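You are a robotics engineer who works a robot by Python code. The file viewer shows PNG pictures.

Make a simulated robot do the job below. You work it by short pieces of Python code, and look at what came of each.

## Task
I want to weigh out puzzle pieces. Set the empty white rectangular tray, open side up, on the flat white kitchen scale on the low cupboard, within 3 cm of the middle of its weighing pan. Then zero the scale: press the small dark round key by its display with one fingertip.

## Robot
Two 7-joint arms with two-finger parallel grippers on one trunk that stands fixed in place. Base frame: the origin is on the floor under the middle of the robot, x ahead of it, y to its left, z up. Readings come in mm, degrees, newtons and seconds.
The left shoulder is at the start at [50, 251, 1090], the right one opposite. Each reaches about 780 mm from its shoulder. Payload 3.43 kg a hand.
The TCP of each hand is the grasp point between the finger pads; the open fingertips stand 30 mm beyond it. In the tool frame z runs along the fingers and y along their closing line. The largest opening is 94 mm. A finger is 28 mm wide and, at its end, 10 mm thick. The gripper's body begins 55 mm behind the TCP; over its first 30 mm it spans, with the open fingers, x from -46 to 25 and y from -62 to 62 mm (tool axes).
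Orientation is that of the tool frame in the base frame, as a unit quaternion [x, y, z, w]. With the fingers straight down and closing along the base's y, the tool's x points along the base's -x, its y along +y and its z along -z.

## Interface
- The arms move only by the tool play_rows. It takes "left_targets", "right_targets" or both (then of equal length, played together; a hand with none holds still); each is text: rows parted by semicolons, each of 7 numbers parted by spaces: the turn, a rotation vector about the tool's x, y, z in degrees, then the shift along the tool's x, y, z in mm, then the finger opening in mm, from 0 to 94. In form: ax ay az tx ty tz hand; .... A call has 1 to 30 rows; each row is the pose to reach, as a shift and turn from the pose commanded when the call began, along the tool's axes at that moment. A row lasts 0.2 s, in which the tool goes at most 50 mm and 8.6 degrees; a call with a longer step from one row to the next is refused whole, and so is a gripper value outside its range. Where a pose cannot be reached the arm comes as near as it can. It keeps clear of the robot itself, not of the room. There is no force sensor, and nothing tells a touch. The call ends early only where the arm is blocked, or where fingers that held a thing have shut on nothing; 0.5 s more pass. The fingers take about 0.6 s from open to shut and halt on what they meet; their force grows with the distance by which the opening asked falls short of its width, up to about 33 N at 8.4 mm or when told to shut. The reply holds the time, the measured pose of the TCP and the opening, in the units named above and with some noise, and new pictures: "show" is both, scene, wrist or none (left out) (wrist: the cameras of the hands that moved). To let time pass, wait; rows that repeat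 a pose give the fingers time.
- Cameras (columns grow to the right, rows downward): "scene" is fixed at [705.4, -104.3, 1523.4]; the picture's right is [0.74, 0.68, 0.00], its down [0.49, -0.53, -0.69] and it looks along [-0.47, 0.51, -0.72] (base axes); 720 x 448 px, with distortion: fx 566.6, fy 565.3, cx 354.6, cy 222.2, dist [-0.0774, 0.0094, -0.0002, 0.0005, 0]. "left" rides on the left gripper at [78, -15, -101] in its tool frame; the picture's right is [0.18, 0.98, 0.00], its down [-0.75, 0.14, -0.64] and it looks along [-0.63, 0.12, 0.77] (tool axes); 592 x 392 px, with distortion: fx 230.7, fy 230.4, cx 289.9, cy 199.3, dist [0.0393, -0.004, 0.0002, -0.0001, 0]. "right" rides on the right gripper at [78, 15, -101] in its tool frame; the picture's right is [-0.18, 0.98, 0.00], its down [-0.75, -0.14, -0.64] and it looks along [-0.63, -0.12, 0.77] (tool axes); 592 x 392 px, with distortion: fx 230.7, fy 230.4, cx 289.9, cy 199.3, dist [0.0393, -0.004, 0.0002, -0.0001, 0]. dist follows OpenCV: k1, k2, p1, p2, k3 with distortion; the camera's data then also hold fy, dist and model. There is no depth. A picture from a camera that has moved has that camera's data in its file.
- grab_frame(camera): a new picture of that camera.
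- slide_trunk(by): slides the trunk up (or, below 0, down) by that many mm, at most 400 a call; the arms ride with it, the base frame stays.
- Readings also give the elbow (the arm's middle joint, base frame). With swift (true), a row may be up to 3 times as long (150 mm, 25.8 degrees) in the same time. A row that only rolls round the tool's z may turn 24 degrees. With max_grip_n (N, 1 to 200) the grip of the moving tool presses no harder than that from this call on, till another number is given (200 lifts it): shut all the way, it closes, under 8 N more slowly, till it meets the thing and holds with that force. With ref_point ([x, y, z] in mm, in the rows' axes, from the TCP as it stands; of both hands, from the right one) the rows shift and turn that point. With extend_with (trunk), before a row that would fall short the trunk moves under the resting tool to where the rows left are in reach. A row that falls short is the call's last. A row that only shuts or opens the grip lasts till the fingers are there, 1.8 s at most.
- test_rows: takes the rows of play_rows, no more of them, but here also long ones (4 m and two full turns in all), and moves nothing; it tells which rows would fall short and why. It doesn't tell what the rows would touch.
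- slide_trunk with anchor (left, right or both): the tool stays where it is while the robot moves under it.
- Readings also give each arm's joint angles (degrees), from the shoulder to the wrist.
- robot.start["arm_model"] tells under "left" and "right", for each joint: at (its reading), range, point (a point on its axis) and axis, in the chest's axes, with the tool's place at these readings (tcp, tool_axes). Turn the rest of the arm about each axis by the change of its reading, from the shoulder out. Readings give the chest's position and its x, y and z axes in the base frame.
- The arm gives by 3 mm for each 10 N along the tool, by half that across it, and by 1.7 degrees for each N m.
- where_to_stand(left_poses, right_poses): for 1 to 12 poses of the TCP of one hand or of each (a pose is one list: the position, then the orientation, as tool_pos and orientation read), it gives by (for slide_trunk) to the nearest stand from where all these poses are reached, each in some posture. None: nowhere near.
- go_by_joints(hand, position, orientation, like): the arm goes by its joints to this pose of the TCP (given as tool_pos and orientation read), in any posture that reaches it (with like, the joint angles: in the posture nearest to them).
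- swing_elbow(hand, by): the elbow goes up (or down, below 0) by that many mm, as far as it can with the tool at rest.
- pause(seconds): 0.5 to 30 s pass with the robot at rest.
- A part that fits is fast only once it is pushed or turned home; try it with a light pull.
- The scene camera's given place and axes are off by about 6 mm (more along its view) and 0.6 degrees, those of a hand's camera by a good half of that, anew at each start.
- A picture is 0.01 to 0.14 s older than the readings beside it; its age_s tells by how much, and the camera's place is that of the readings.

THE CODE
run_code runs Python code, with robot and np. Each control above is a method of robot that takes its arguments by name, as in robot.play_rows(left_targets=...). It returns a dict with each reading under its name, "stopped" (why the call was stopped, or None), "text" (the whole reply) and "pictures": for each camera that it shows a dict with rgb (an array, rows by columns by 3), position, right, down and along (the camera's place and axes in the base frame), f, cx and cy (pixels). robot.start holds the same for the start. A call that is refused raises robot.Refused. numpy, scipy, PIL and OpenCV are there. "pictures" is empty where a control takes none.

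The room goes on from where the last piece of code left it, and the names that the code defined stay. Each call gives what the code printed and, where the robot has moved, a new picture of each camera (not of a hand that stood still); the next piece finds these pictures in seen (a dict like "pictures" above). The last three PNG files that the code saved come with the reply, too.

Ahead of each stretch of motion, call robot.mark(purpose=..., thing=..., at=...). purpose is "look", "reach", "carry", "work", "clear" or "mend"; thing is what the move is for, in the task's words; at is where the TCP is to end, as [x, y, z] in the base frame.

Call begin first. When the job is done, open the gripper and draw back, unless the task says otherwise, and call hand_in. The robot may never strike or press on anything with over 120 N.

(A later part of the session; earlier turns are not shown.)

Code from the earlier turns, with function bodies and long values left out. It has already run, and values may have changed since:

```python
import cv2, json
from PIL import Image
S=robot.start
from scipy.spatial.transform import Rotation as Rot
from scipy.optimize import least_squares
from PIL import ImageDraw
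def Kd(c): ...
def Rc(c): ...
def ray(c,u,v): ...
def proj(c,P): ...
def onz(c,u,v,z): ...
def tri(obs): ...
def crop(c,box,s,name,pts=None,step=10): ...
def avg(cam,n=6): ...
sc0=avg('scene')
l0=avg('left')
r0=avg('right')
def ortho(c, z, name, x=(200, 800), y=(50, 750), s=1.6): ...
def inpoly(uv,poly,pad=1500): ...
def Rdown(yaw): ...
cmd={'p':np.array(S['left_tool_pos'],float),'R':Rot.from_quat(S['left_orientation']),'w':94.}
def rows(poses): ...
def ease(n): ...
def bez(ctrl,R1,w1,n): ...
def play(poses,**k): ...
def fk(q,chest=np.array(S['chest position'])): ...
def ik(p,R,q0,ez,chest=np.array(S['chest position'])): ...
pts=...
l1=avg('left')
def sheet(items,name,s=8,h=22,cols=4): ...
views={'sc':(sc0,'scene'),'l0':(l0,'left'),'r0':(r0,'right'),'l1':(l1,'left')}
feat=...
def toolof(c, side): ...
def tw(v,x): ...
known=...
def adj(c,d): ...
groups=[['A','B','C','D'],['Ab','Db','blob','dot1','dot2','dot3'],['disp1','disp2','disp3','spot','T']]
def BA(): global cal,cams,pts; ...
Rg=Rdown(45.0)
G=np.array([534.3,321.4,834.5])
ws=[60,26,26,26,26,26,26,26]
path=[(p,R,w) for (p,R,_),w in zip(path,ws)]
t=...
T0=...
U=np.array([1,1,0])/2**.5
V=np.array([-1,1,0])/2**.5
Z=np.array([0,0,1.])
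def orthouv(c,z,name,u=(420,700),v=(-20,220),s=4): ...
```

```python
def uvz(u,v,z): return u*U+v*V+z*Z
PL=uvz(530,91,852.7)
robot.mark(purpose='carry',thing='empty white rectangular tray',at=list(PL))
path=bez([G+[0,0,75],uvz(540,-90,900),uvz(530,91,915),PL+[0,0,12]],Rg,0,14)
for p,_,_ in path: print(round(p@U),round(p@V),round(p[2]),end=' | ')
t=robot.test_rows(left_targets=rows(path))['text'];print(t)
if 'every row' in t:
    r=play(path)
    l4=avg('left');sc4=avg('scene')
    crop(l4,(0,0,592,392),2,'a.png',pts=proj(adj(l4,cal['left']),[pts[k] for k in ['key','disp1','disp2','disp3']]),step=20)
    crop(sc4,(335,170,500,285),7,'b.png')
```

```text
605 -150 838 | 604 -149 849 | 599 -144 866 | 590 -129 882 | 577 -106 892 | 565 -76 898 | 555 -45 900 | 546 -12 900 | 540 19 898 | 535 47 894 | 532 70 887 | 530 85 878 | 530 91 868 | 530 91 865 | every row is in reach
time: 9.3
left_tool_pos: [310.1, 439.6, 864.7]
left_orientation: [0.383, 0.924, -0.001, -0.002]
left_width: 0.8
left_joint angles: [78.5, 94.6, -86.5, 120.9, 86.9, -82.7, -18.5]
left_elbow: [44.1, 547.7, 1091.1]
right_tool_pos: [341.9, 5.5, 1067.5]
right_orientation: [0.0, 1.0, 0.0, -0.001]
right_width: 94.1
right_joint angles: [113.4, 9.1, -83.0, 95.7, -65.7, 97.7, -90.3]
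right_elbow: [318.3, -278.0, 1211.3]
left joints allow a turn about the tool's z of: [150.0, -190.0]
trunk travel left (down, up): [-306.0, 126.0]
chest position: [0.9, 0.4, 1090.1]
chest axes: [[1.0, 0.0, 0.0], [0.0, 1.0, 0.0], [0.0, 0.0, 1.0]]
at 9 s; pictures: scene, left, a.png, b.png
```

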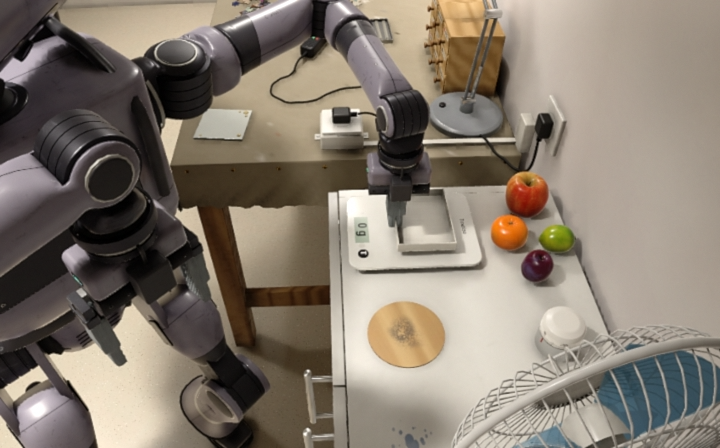

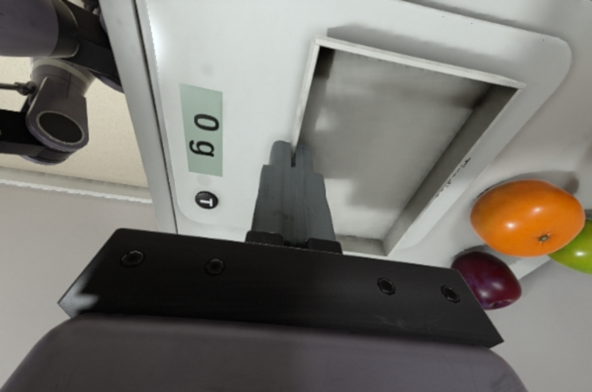

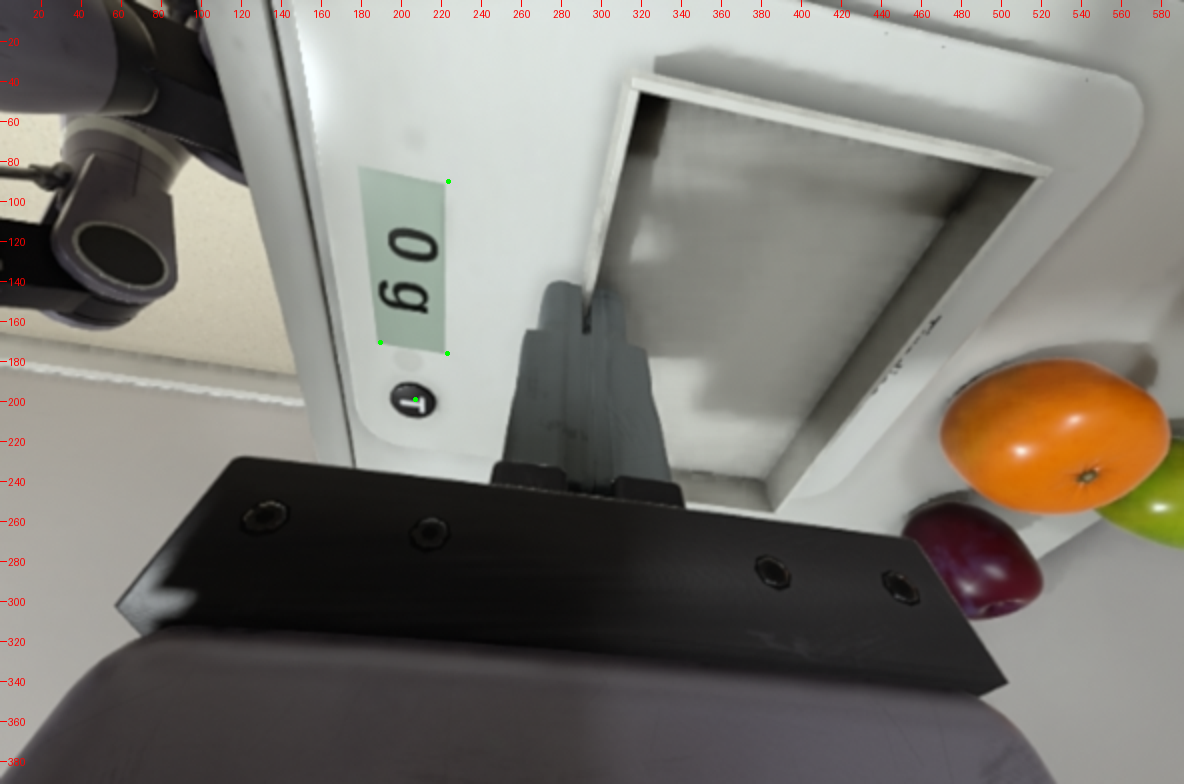

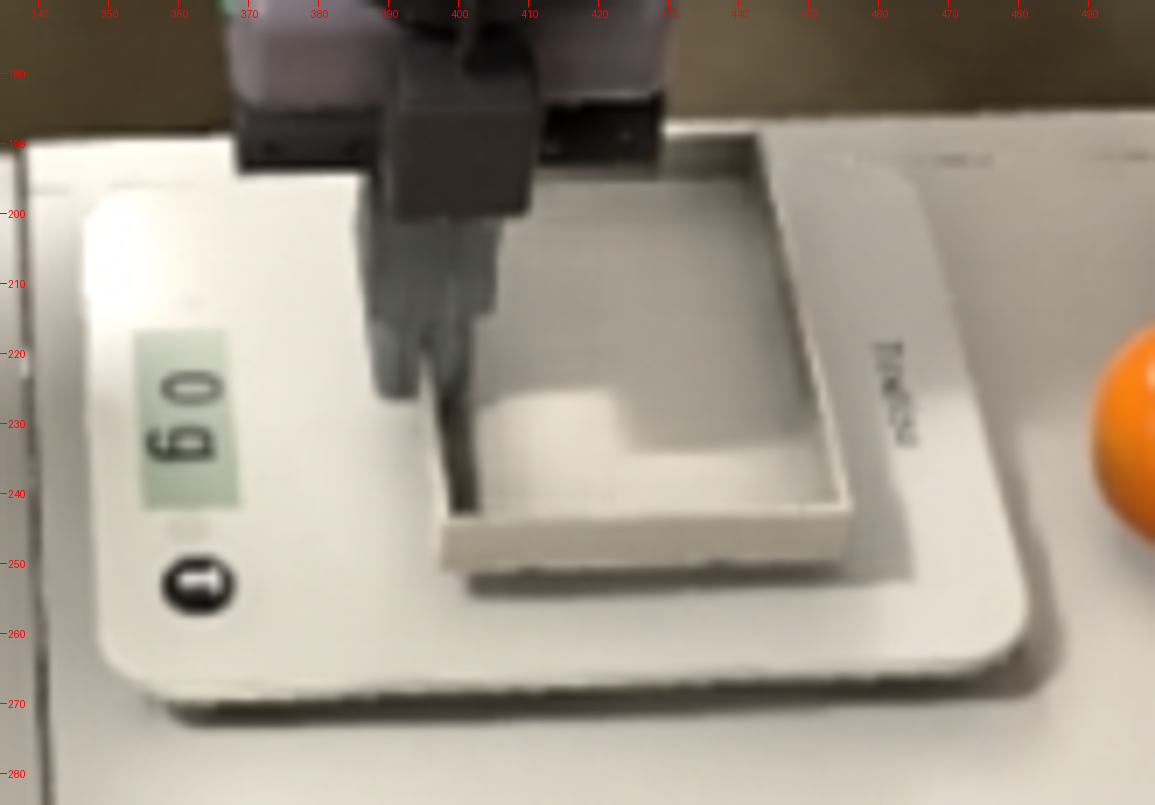

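```python
PL=uvz(530,91,852.3)
r=play(bez([PL],Rg,0,3))
l5=avg('left');sc5=avg('scene')
crop(l5,(130,0,430,250),4,'a.png',pts=proj(adj(l5,cal['left']),[pts[k] for k in ['key','disp1','disp2','disp3']]),step=20)
crop(sc5,(335,170,500,285),7,'b.png')
```

```text
time: 10.2
left_tool_pos: [309.8, 438.5, 852.5]
left_orientation: [0.383, 0.924, -0.001, -0.001]
left_width: 0.8
left_joint angles: [77.1, 94.2, -87.6, 120.5, 85.6, -80.5, -18.3]
left_elbow: [51.0, 548.1, 1091.6]
right_tool_pos: [341.7, 5.3, 1067.6]
right_orientation: [0.0, 1.0, 0.0, -0.001]
right_width: 94.1
right_joint angles: [113.4, 9.1, -83.0, 95.7, -65.7, 97.7, -90.3]
right_elbow: [318.3, -278.0, 1211.3]
left joints allow a turn about the tool's z of: [150.0, -190.0]
trunk travel left (down, up): [-306.0, 126.0]
chest position: [0.8, 0.2, 1090.1]
chest axes: [[1.0, 0.0, 0.0002], [0.0, 1.0, 0.0002], [-0.0002, -0.0002, 1.0]]
at 10 s; pictures: scene, left, a.png, b.png
```

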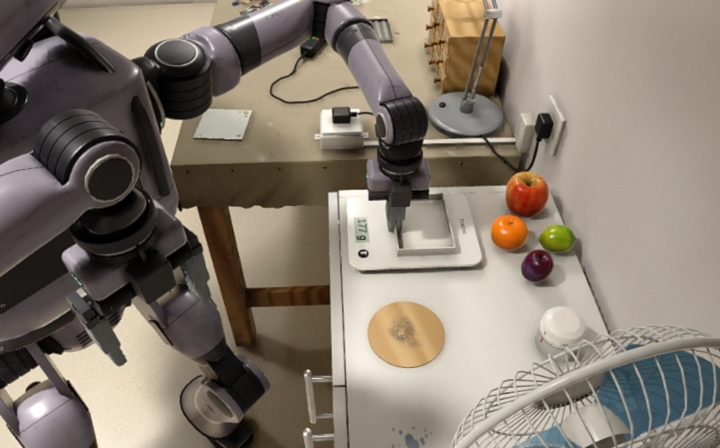

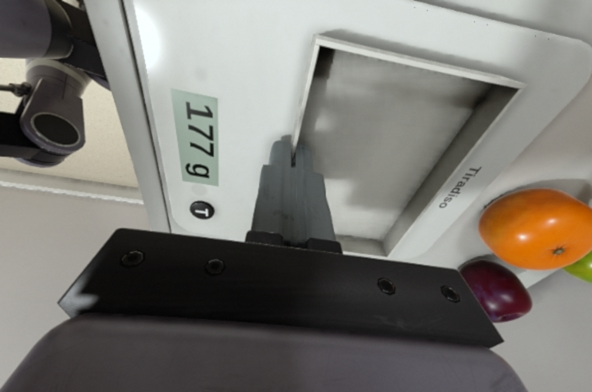

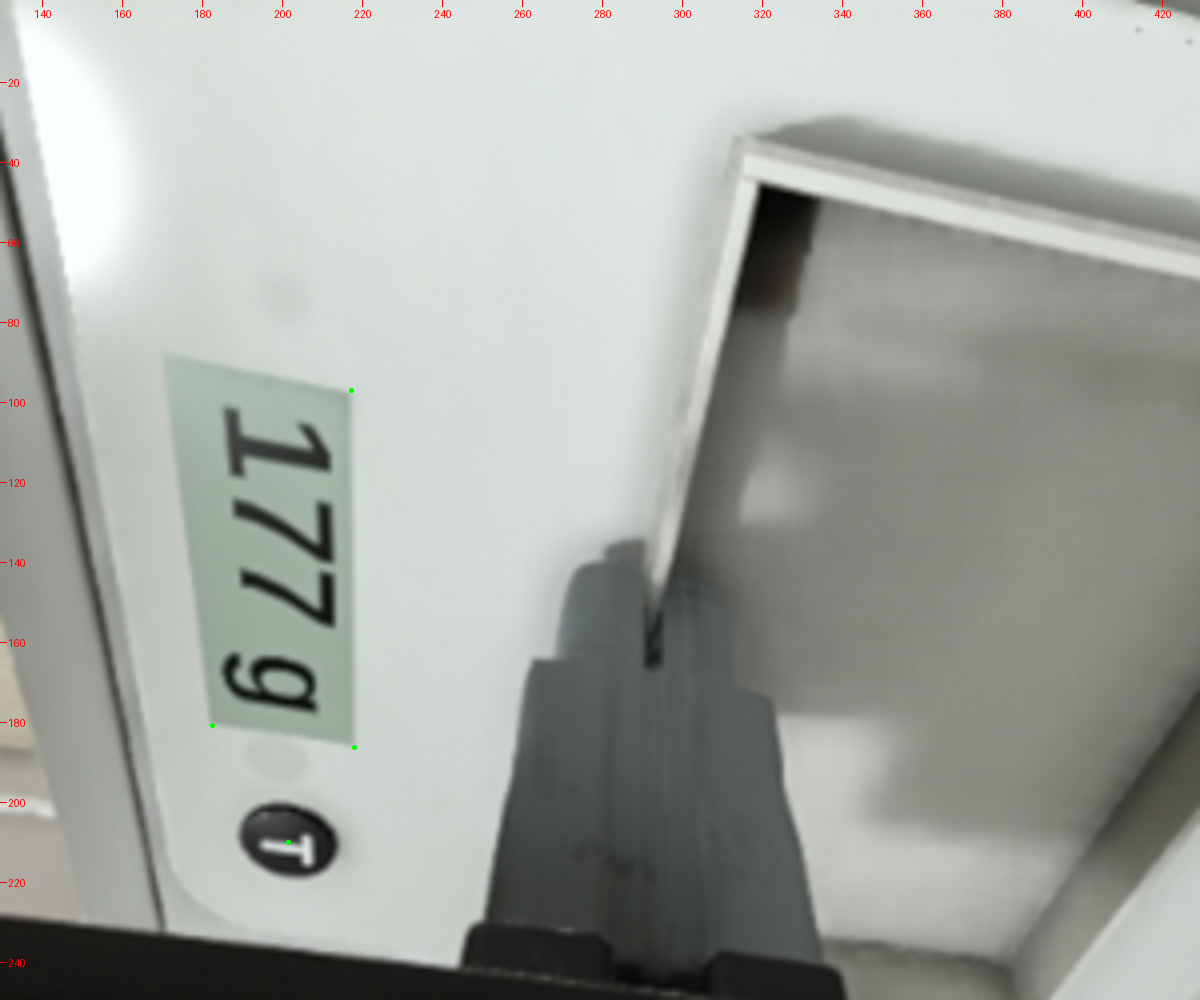

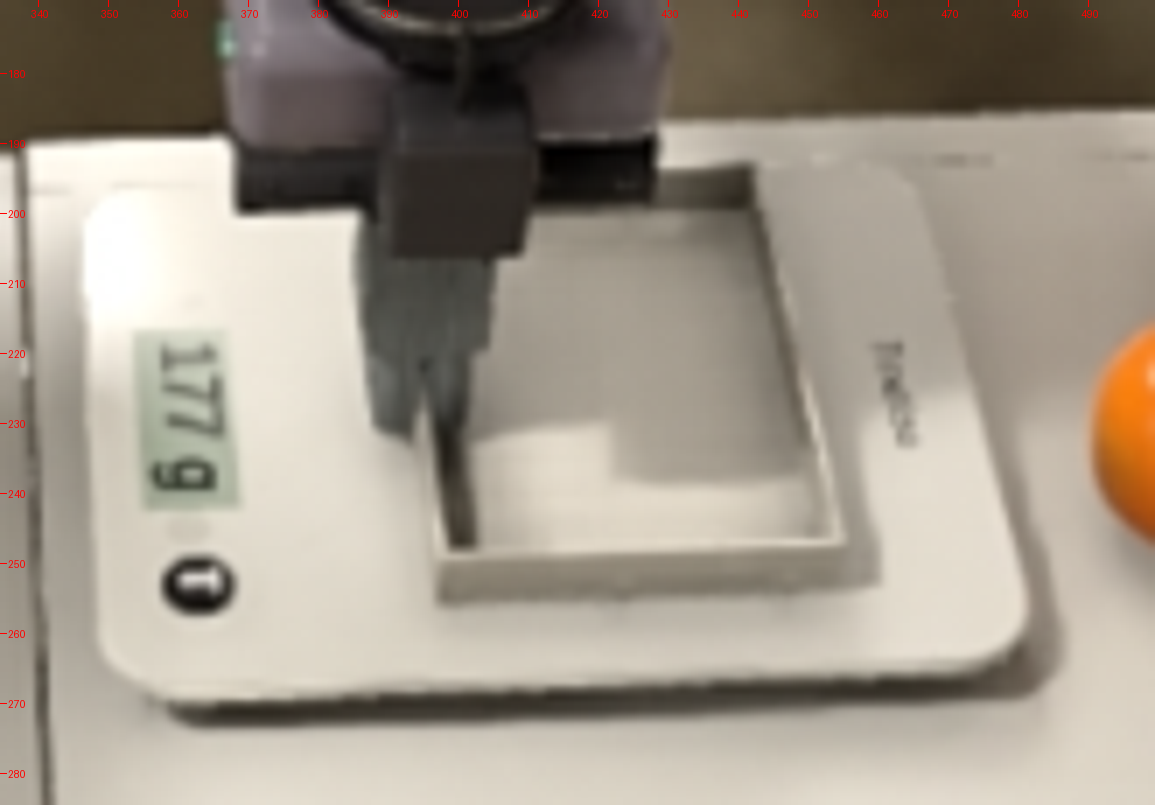

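```python
views['l5']=(l5,'left')
for k,uv in {'key':(201.5,209.3),'disp1':(218,185.7),'disp2':(217,97.5),'disp3':(182.3,180.3)}.items(): feat[k]['l5']=uv
import io,contextlib
with contextlib.redirect_stdout(io.StringIO()): BA()
print(cal['left'],[(k,round(pts[k]@U,1),round(pts[k]@V,1),round(pts[k][2],1)) for k in ['key','disp1','disp2','disp3']])
Rk=Rg*Rot.from_rotvec([0,-20,0],degrees=True)
print('tool z.v',Rk.apply([0,0,1])@V,'x.z',Rk.apply([1,0,0])[2])
W=36
tip=np.array([13.5,W/2+4.5,30])
K=pts['key']+2*V
KT=K-Rk.apply(tip)
HV=KT+[0,0,11]
path=bez([PL+[0,0,50],HV+[0,0,45]+10*U,HV],Rk,W,8)
path=[(p,R,W) for p,R,_ in path]
for p,R,_ in path:
    q=p+R.apply(tip);print(round(q@U),round(q@V),round(q[2]),end=' | ')
t=robot.test_rows(left_targets=rows(path+[(KT-[0,0,4],Rk,W),(KT+[0,0,100],Rk,W)]))['text'];print(t)
if 'every row' in t and Rk.apply([1,0,0])[2]<0:
    robot.mark(purpose='clear',thing='empty white rectangular tray',at=list(PL))
    r=robot.play_rows(left_targets=rows([(PL,Rg,W)]));cmd['w']=W;print(r['left_width'],r['stopped'])
    robot.mark(purpose='reach',thing='small dark round key of the kitchen scale',at=list(HV))
    r=play(path)
    l6=avg('left');sc6=avg('scene')
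    tp,tR=toolof(l6,'left')
    crop(l6,(220,80,380,210),7,'a.png',pts=proj(adj(l6,cal['left']),[pts['key'],tp+tR.apply(tip)]))
    crop(sc6,(310,170,500,285),6,'b.png')
```

```text
[ 1.7  -0.72  7.94  0.03 -0.14  0.2 ] [('key', np.float64(475.6), np.float64(36.3), np.float64(816.4)), ('disp1', np.float64(487.9), np.float64(61.0), np.float64(815.9)), ('disp2', np.float64(488.1), np.float64(120.8), np.float64(816.1)), ('disp3', np.float64(464.2), np.float64(61.1), np.float64(816.0))]
tool z.v -0.3420201433256687 x.z -0.34202014332566877
552 104 827 | 549 100 840 | 537 89 854 | 518 72 860 | 498 55 856 | 483 43 844 | 477 39 832 | 476 38 827 | every row is in reach
35.9 None
time: 12.8
left_tool_pos: [293.9, 344.3, 859.3]
left_orientation: [0.375, 0.911, -0.067, 0.161]
left_width: 35.9
left_joint angles: [81.2, 101.2, -95.1, 137.7, 84.0, -59.6, -8.7]
left_elbow: [12.2, 546.7, 1095.1]
right_tool_pos: [341.8, 5.4, 1067.5]
right_orientation: [0.0, 1.0, 0.0, -0.001]
right_width: 94.1
right_joint angles: [113.4, 9.1, -83.0, 95.7, -65.7, 97.7, -90.3]
right_elbow: [319.7, -280.6, 1213.7]
left joints allow a turn about the tool's z of: [160.0, -180.0]
trunk travel left (down, up): [-306.0, 126.0]
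chest position: [0.9, 0.4, 1090.1]
chest axes: [[1.0, 0.0, 0.0], [0.0, 1.0, 0.0], [0.0, 0.0, 1.0]]
at 13 s; pictures: scene, left, a.png, b.png
```

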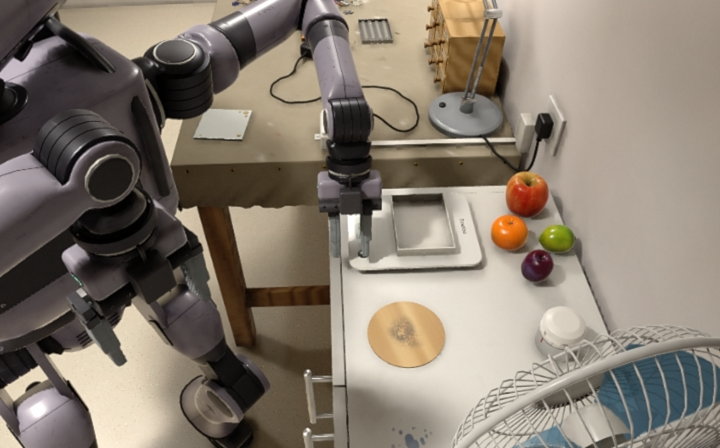

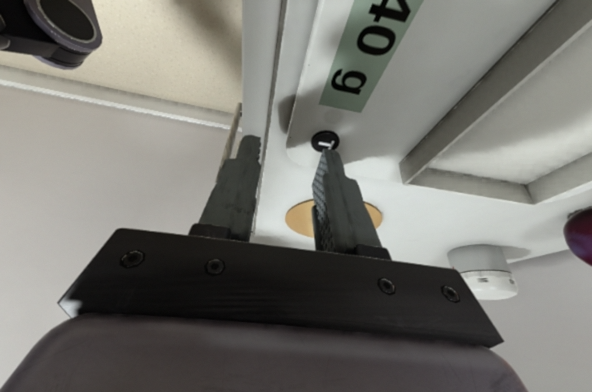

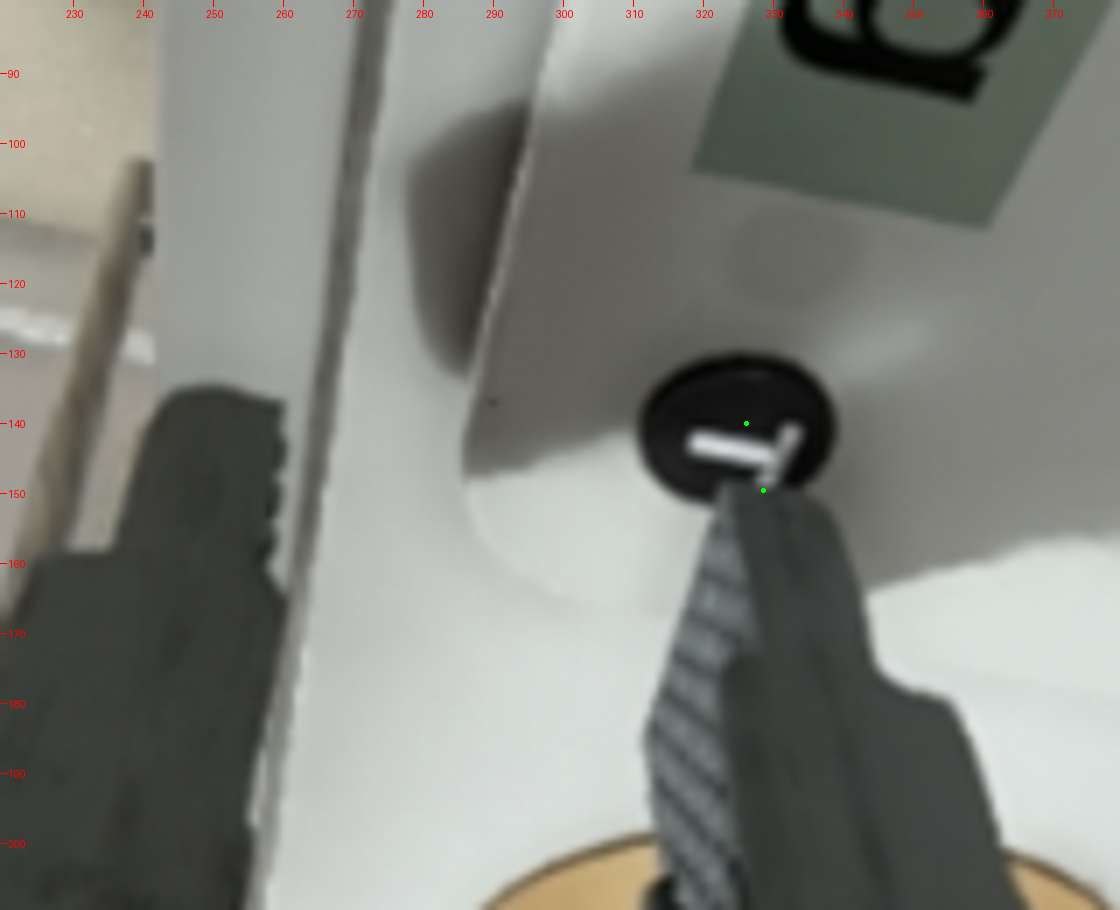

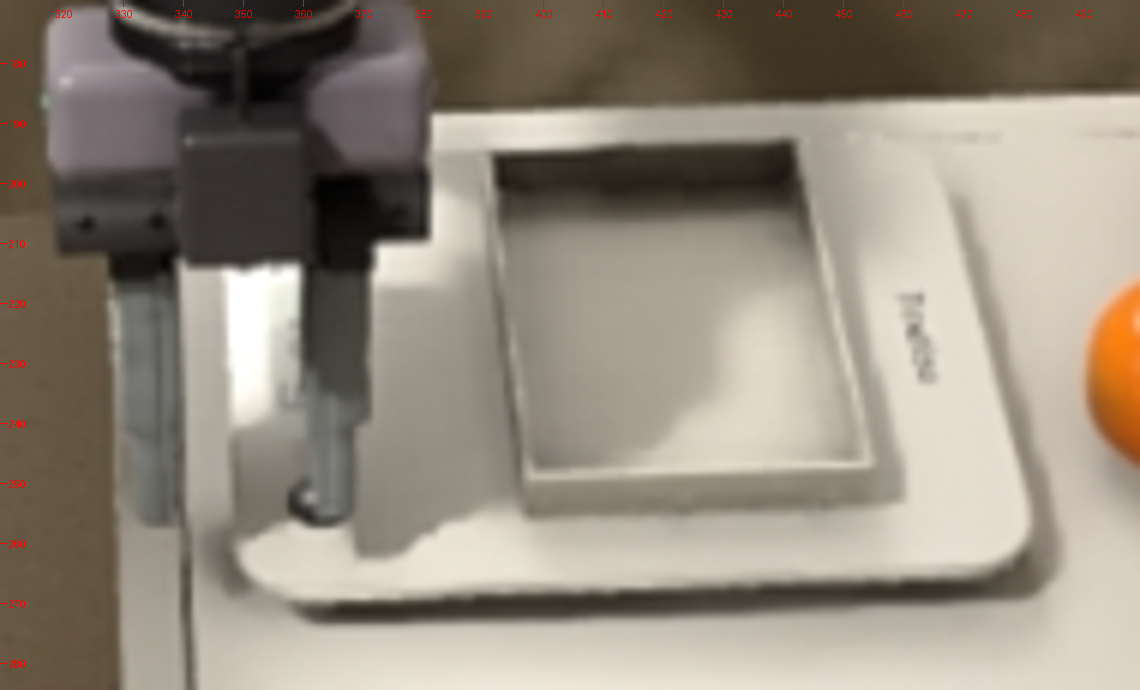

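```python
c6=adj(l6,cal['left'])
for nm,o in [('Tfoot',[(cams['l5'],194.3,210.2),(c6,317.8,142.5),(cams['l0'],224.2,42.4),(cams['sc'],360.2,252.3)]),('Tjoin',[(cams['l5'],206.1,212),(c6,330.5,144.7),(cams['l0'],229.4,50.3),(cams['sc'],365,252.3)]),('disp1',[(cams['l5'],218,185.7),(c6,360.3,112.3),(cams['l0'],251.2,42)]),('disp3',[(cams['l5'],182.3,180.3),(c6,318.2,103.7),(cams['l0'],236.6,19.3)])]:
    P,e=tri(o);print(nm,P@U,P@V,P[2],e)
P=onz(c6,324.7,141,817.5);print('key from l6',P@U,P@V)
q=tp+tR.apply(tip);print('tip',q@U,q@V,q[2])
```

```text
Tfoot 471.04394735194467 35.99613545208604 818.7439378001853 [array([-0.1,  0.7]), array([ 1.1, -0.7]), array([-0.2, -0.3]), array([-0.1,  0.1])]
Tjoin 479.35340532507996 35.65897943355413 818.5155724279066 [array([-0.3,  0.5]), array([ 1.1, -0.4]), array([-0.3, -0.6]), array([0.1, 0.1])]
disp1 487.6029126238631 60.458265087767295 815.6004943264146 [array([-0.3,  0.3]), array([ 1.4, -1.2]), array([-0.6, -0. ])]
disp3 463.83220968502496 60.58447585366332 815.7981058417698 [array([-0.3,  0.4]), array([ 1.1, -1.1]), array([-0.4, -0.1])]
key from l6 474.68016582160345 36.32323583849879
tip 476.2528114780903 38.639796761935955 826.2987152597673
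at 13 s; pictures: none, as the robot has not moved
```

```python
H2=HV-1.3*U-1.0*V
DN=H2-[0,0,12]
robot.mark(purpose='work',thing='small dark round key of the kitchen scale',at=list(DN))
r=play([(H2-[0,0,4],Rk,W),(H2-[0,0,9],Rk,W),(DN,Rk,W),(DN,Rk,W),(H2-[0,0,6],Rk,W),(H2+[0,0,4],Rk,W)])
l7=avg('left',3)
crop(l7,(220,0,460,210),4,'a.png')
```

```text
time: 14.4
left_tool_pos: [294.7, 344.1, 863.9]
left_orientation: [0.376, 0.91, -0.067, 0.161]
left_width: 35.9
left_joint angles: [80.9, 101.3, -94.0, 138.1, 84.4, -60.1, -8.2]
left_elbow: [12.2, 546.7, 1095.1]
right_tool_pos: [341.9, 5.3, 1067.5]
right_orientation: [0.0, 1.0, 0.0, -0.001]
right_width: 94.1
right_joint angles: [113.4, 9.1, -83.0, 95.7, -65.7, 97.7, -90.3]
right_elbow: [320.0, -279.5, 1208.7]
left joints allow a turn about the tool's z of: [160.0, -180.0]
trunk travel left (down, up): [-306.0, 126.0]
chest position: [0.9, 0.4, 1090.0]
chest axes: [[1.0, 0.0, 0.0], [0.0, 1.0, 0.0001], [0.0, -0.0001, 1.0]]
at 14 s; pictures: scene, left, a.png
```

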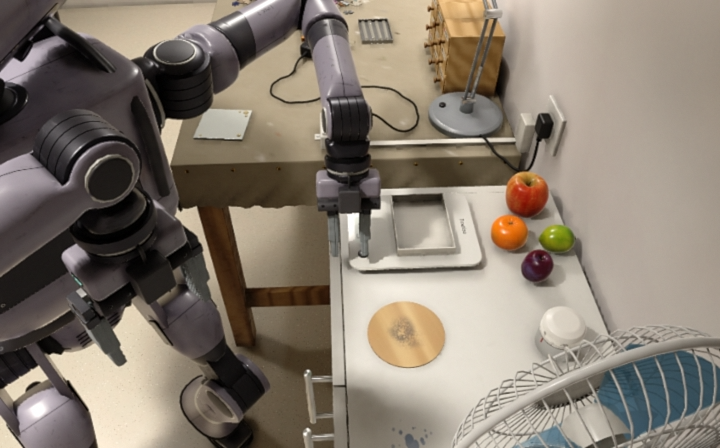

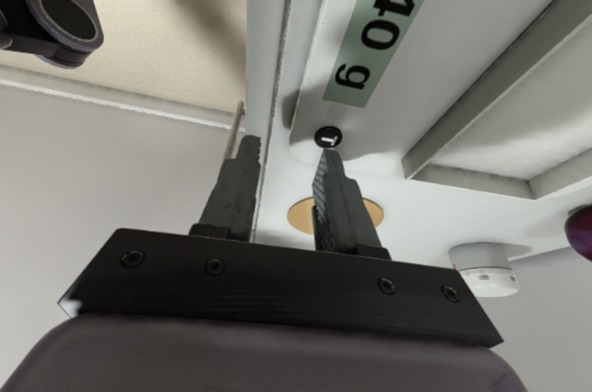

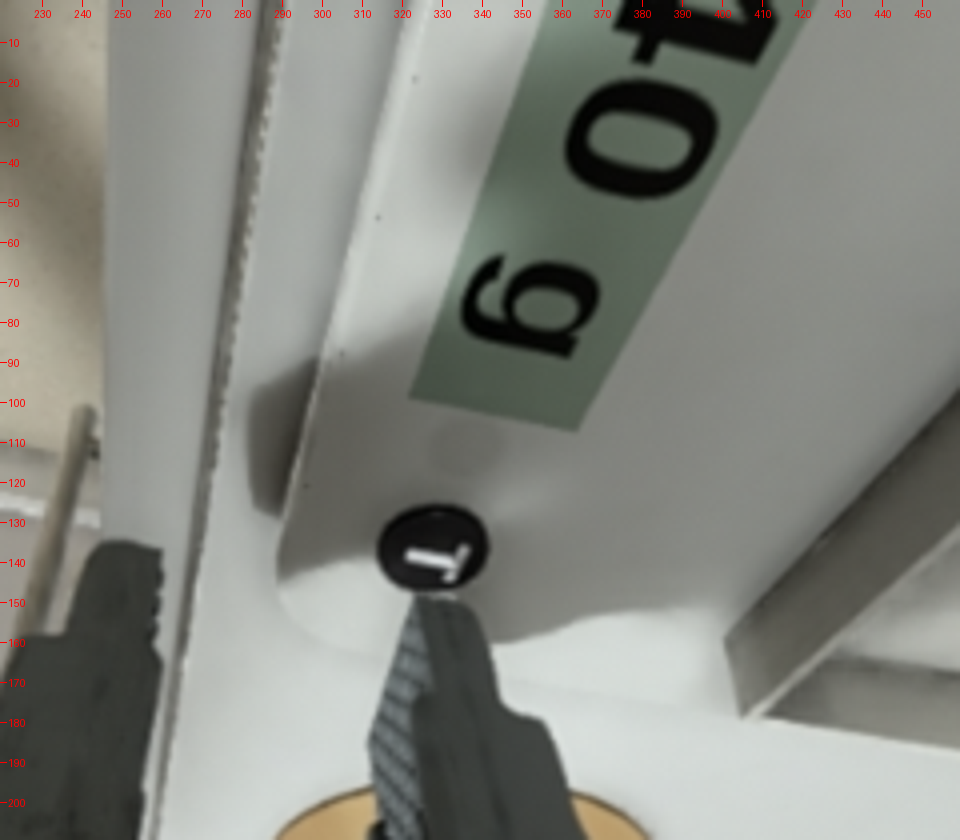

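```python
r=robot.pause(seconds=1.5);print(r['time'],r['left_tool_pos'])
l8=avg('left',3);sc8=avg('scene',3)
crop(l8,(220,0,460,210),4,'a.png')
tp,tR=toolof(l8,'left');q=tp+tR.apply(tip);print('tip',q@U,q@V,q[2])
crop(sc8,(320,215,390,275),14,'b.png',pts=proj(adj(sc8,cal['scene']),tp+tR.apply([[-14,18,30],[-14,28,30],[-14,-18,30],[-14,-28,30],tip])))
```

```text
15.9 [294.8, 344.2, 863.8]
tip 475.28821182022523 36.543499483347354 830.9288862635583
at 16 s; pictures: scene, a.png, b.png
```

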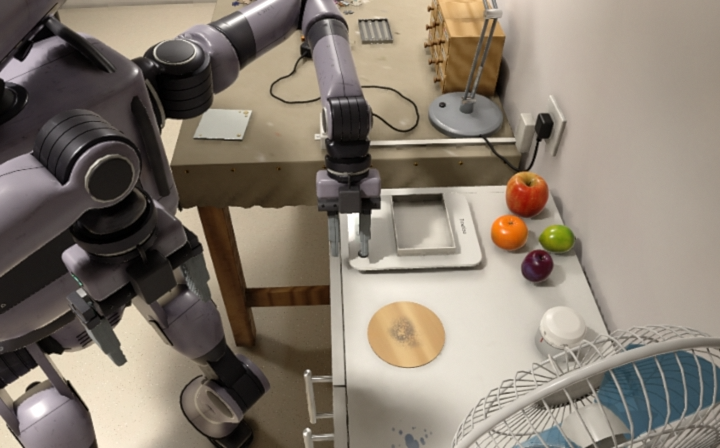

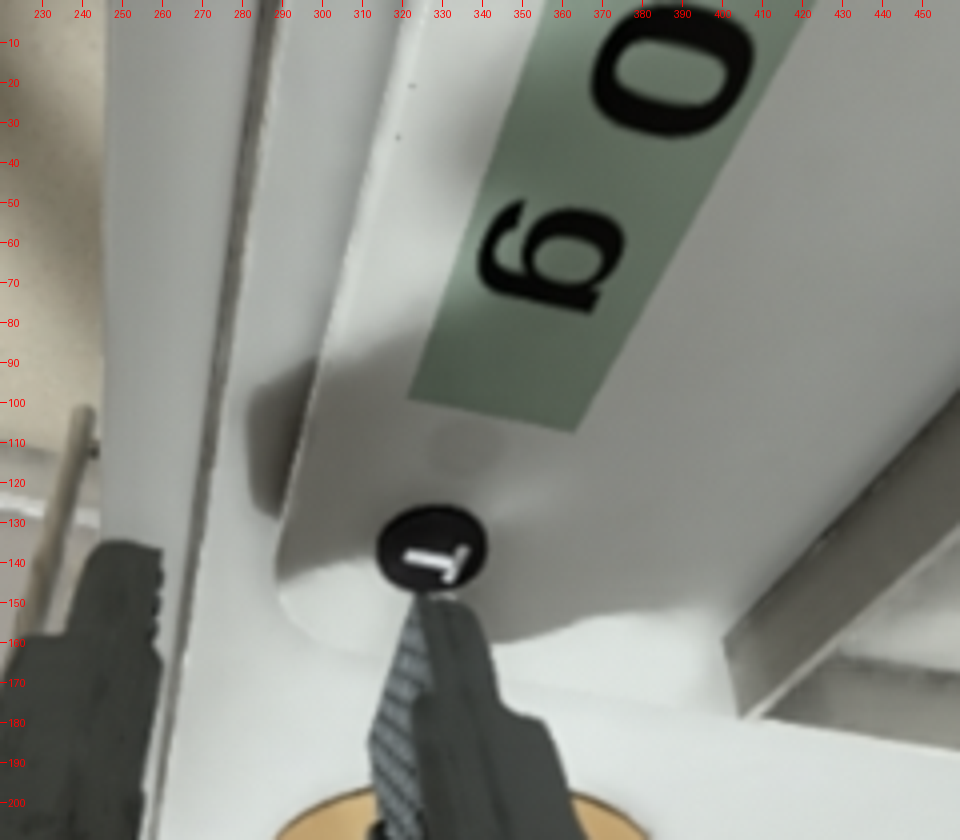

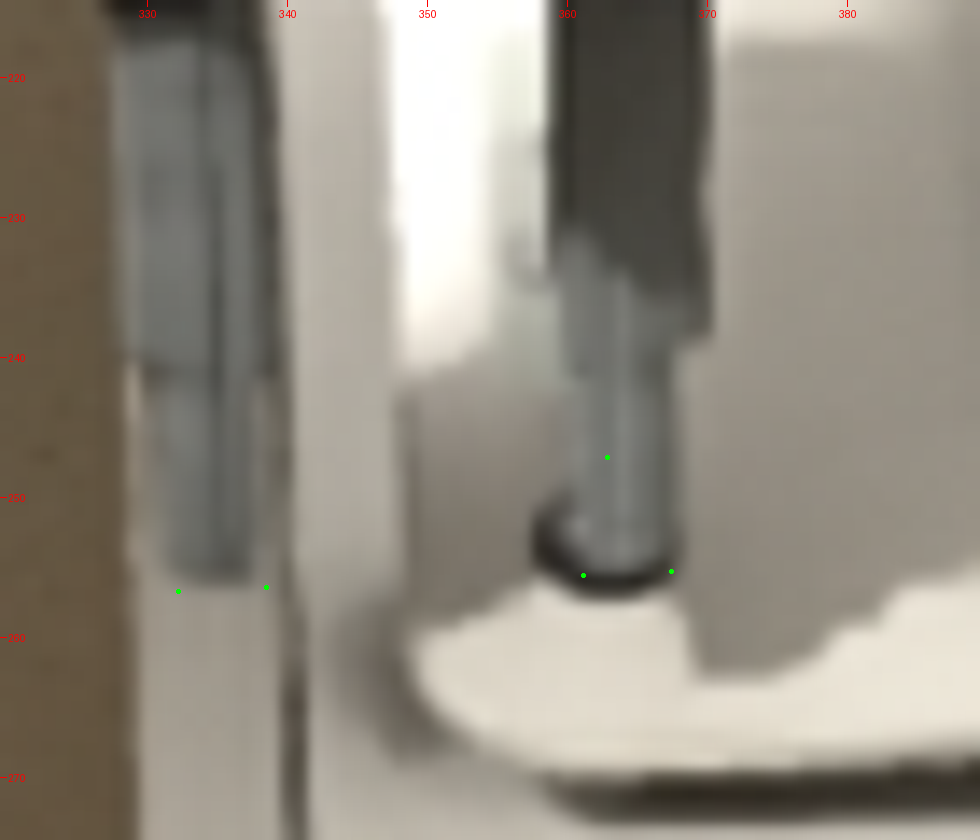

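```python
E=uvz(460,35,990)
path=bez([E],Rg,94,6)
t=robot.test_rows(left_targets=rows(path))['text'];print(t)
if 'every row' in t:
    robot.mark(purpose='clear',thing='kitchen scale',at=list(E))
    r=play(path)
    l9=avg('left',3);sc9=avg('scene')
    cs=adj(sc9,cal['scene'])
    orthouv(cs,833.2,'a.png')
    crop(sc9,(320,160,620,400),4,'b.png',step=20)
    cor=np.array([onz(cs,*uv,833.2) for uv in [(390.7,195),(442.7,192.5),(455,247.3),(396.7,249.2)]])
    print(cor@U,cor@V,cor.mean(0)@U,cor.mean(0)@V)
```

```text
every row is in reach
time: 17.5
left_tool_pos: [300.9, 350.0, 990.2]
left_orientation: [0.383, 0.924, 0.001, 0.001]
left_width: 93.9
left_joint angles: [93.3, 83.2, -72.6, 129.9, 103.8, -105.4, 3.7]
left_elbow: [103.3, 544.9, 1097.0]
right_tool_pos: [341.9, 5.5, 1067.5]
right_orientation: [0.0, 1.0, 0.0, -0.001]
right_width: 94.1
right_joint angles: [113.4, 9.1, -83.0, 95.7, -65.7, 97.7, -90.3]
right_elbow: [321.4, -277.1, 1211.4]
left joints allow a turn about the tool's z of: [170.0, -160.0]
trunk travel left (down, up): [-306.0, 126.0]
chest position: [0.9, 0.4, 1090.1]
chest axes: [[1.0, 0.0, 0.0], [0.0, 1.0, 0.0], [0.0, 0.0, 1.0]]
[532.07 625.67 625.06 529.63] [155.23 157.32  26.83  27.5 ] 578.1058218617761 91.72212978794526
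at 17 s; pictures: scene, left, a.png, b.png
```

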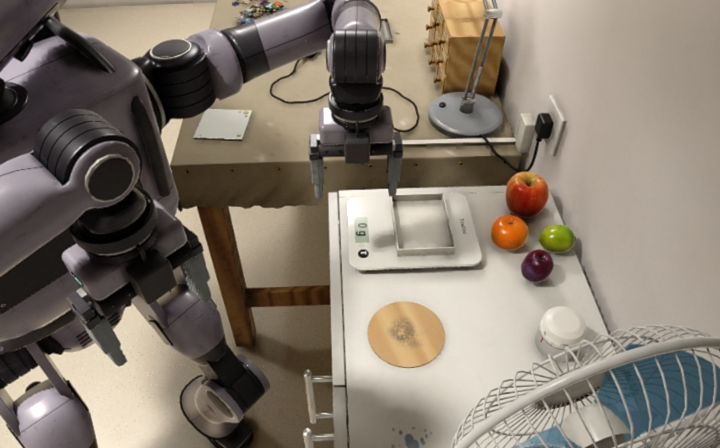

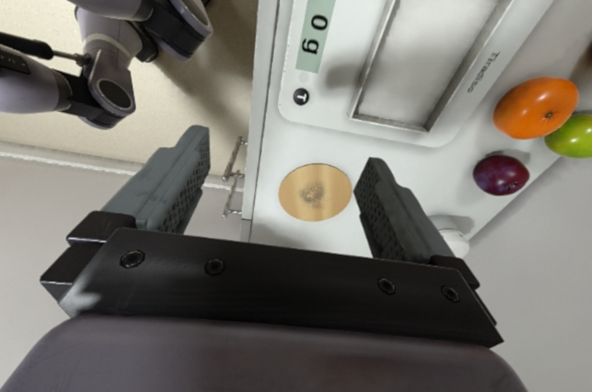

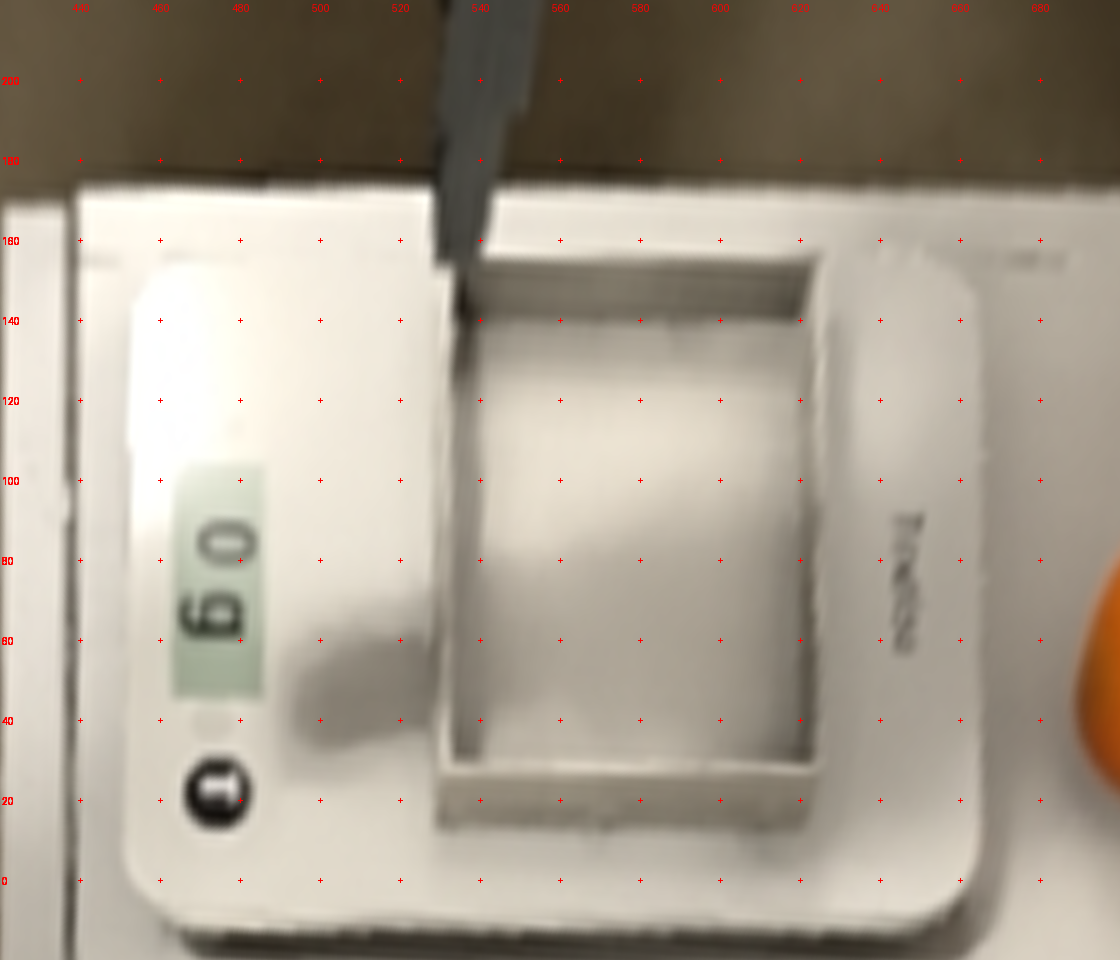

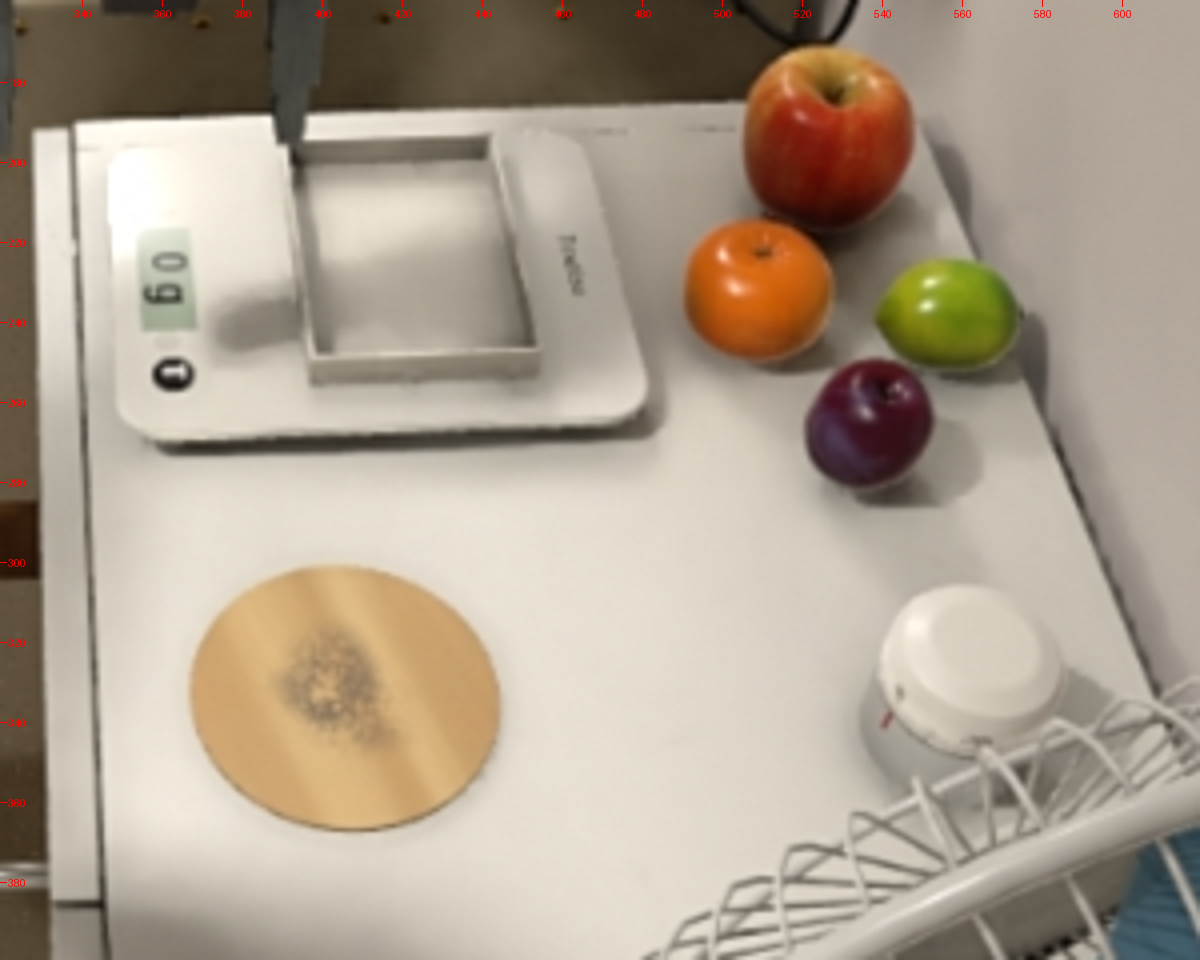

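Request:
hand_in()

```text
Handed in.
```

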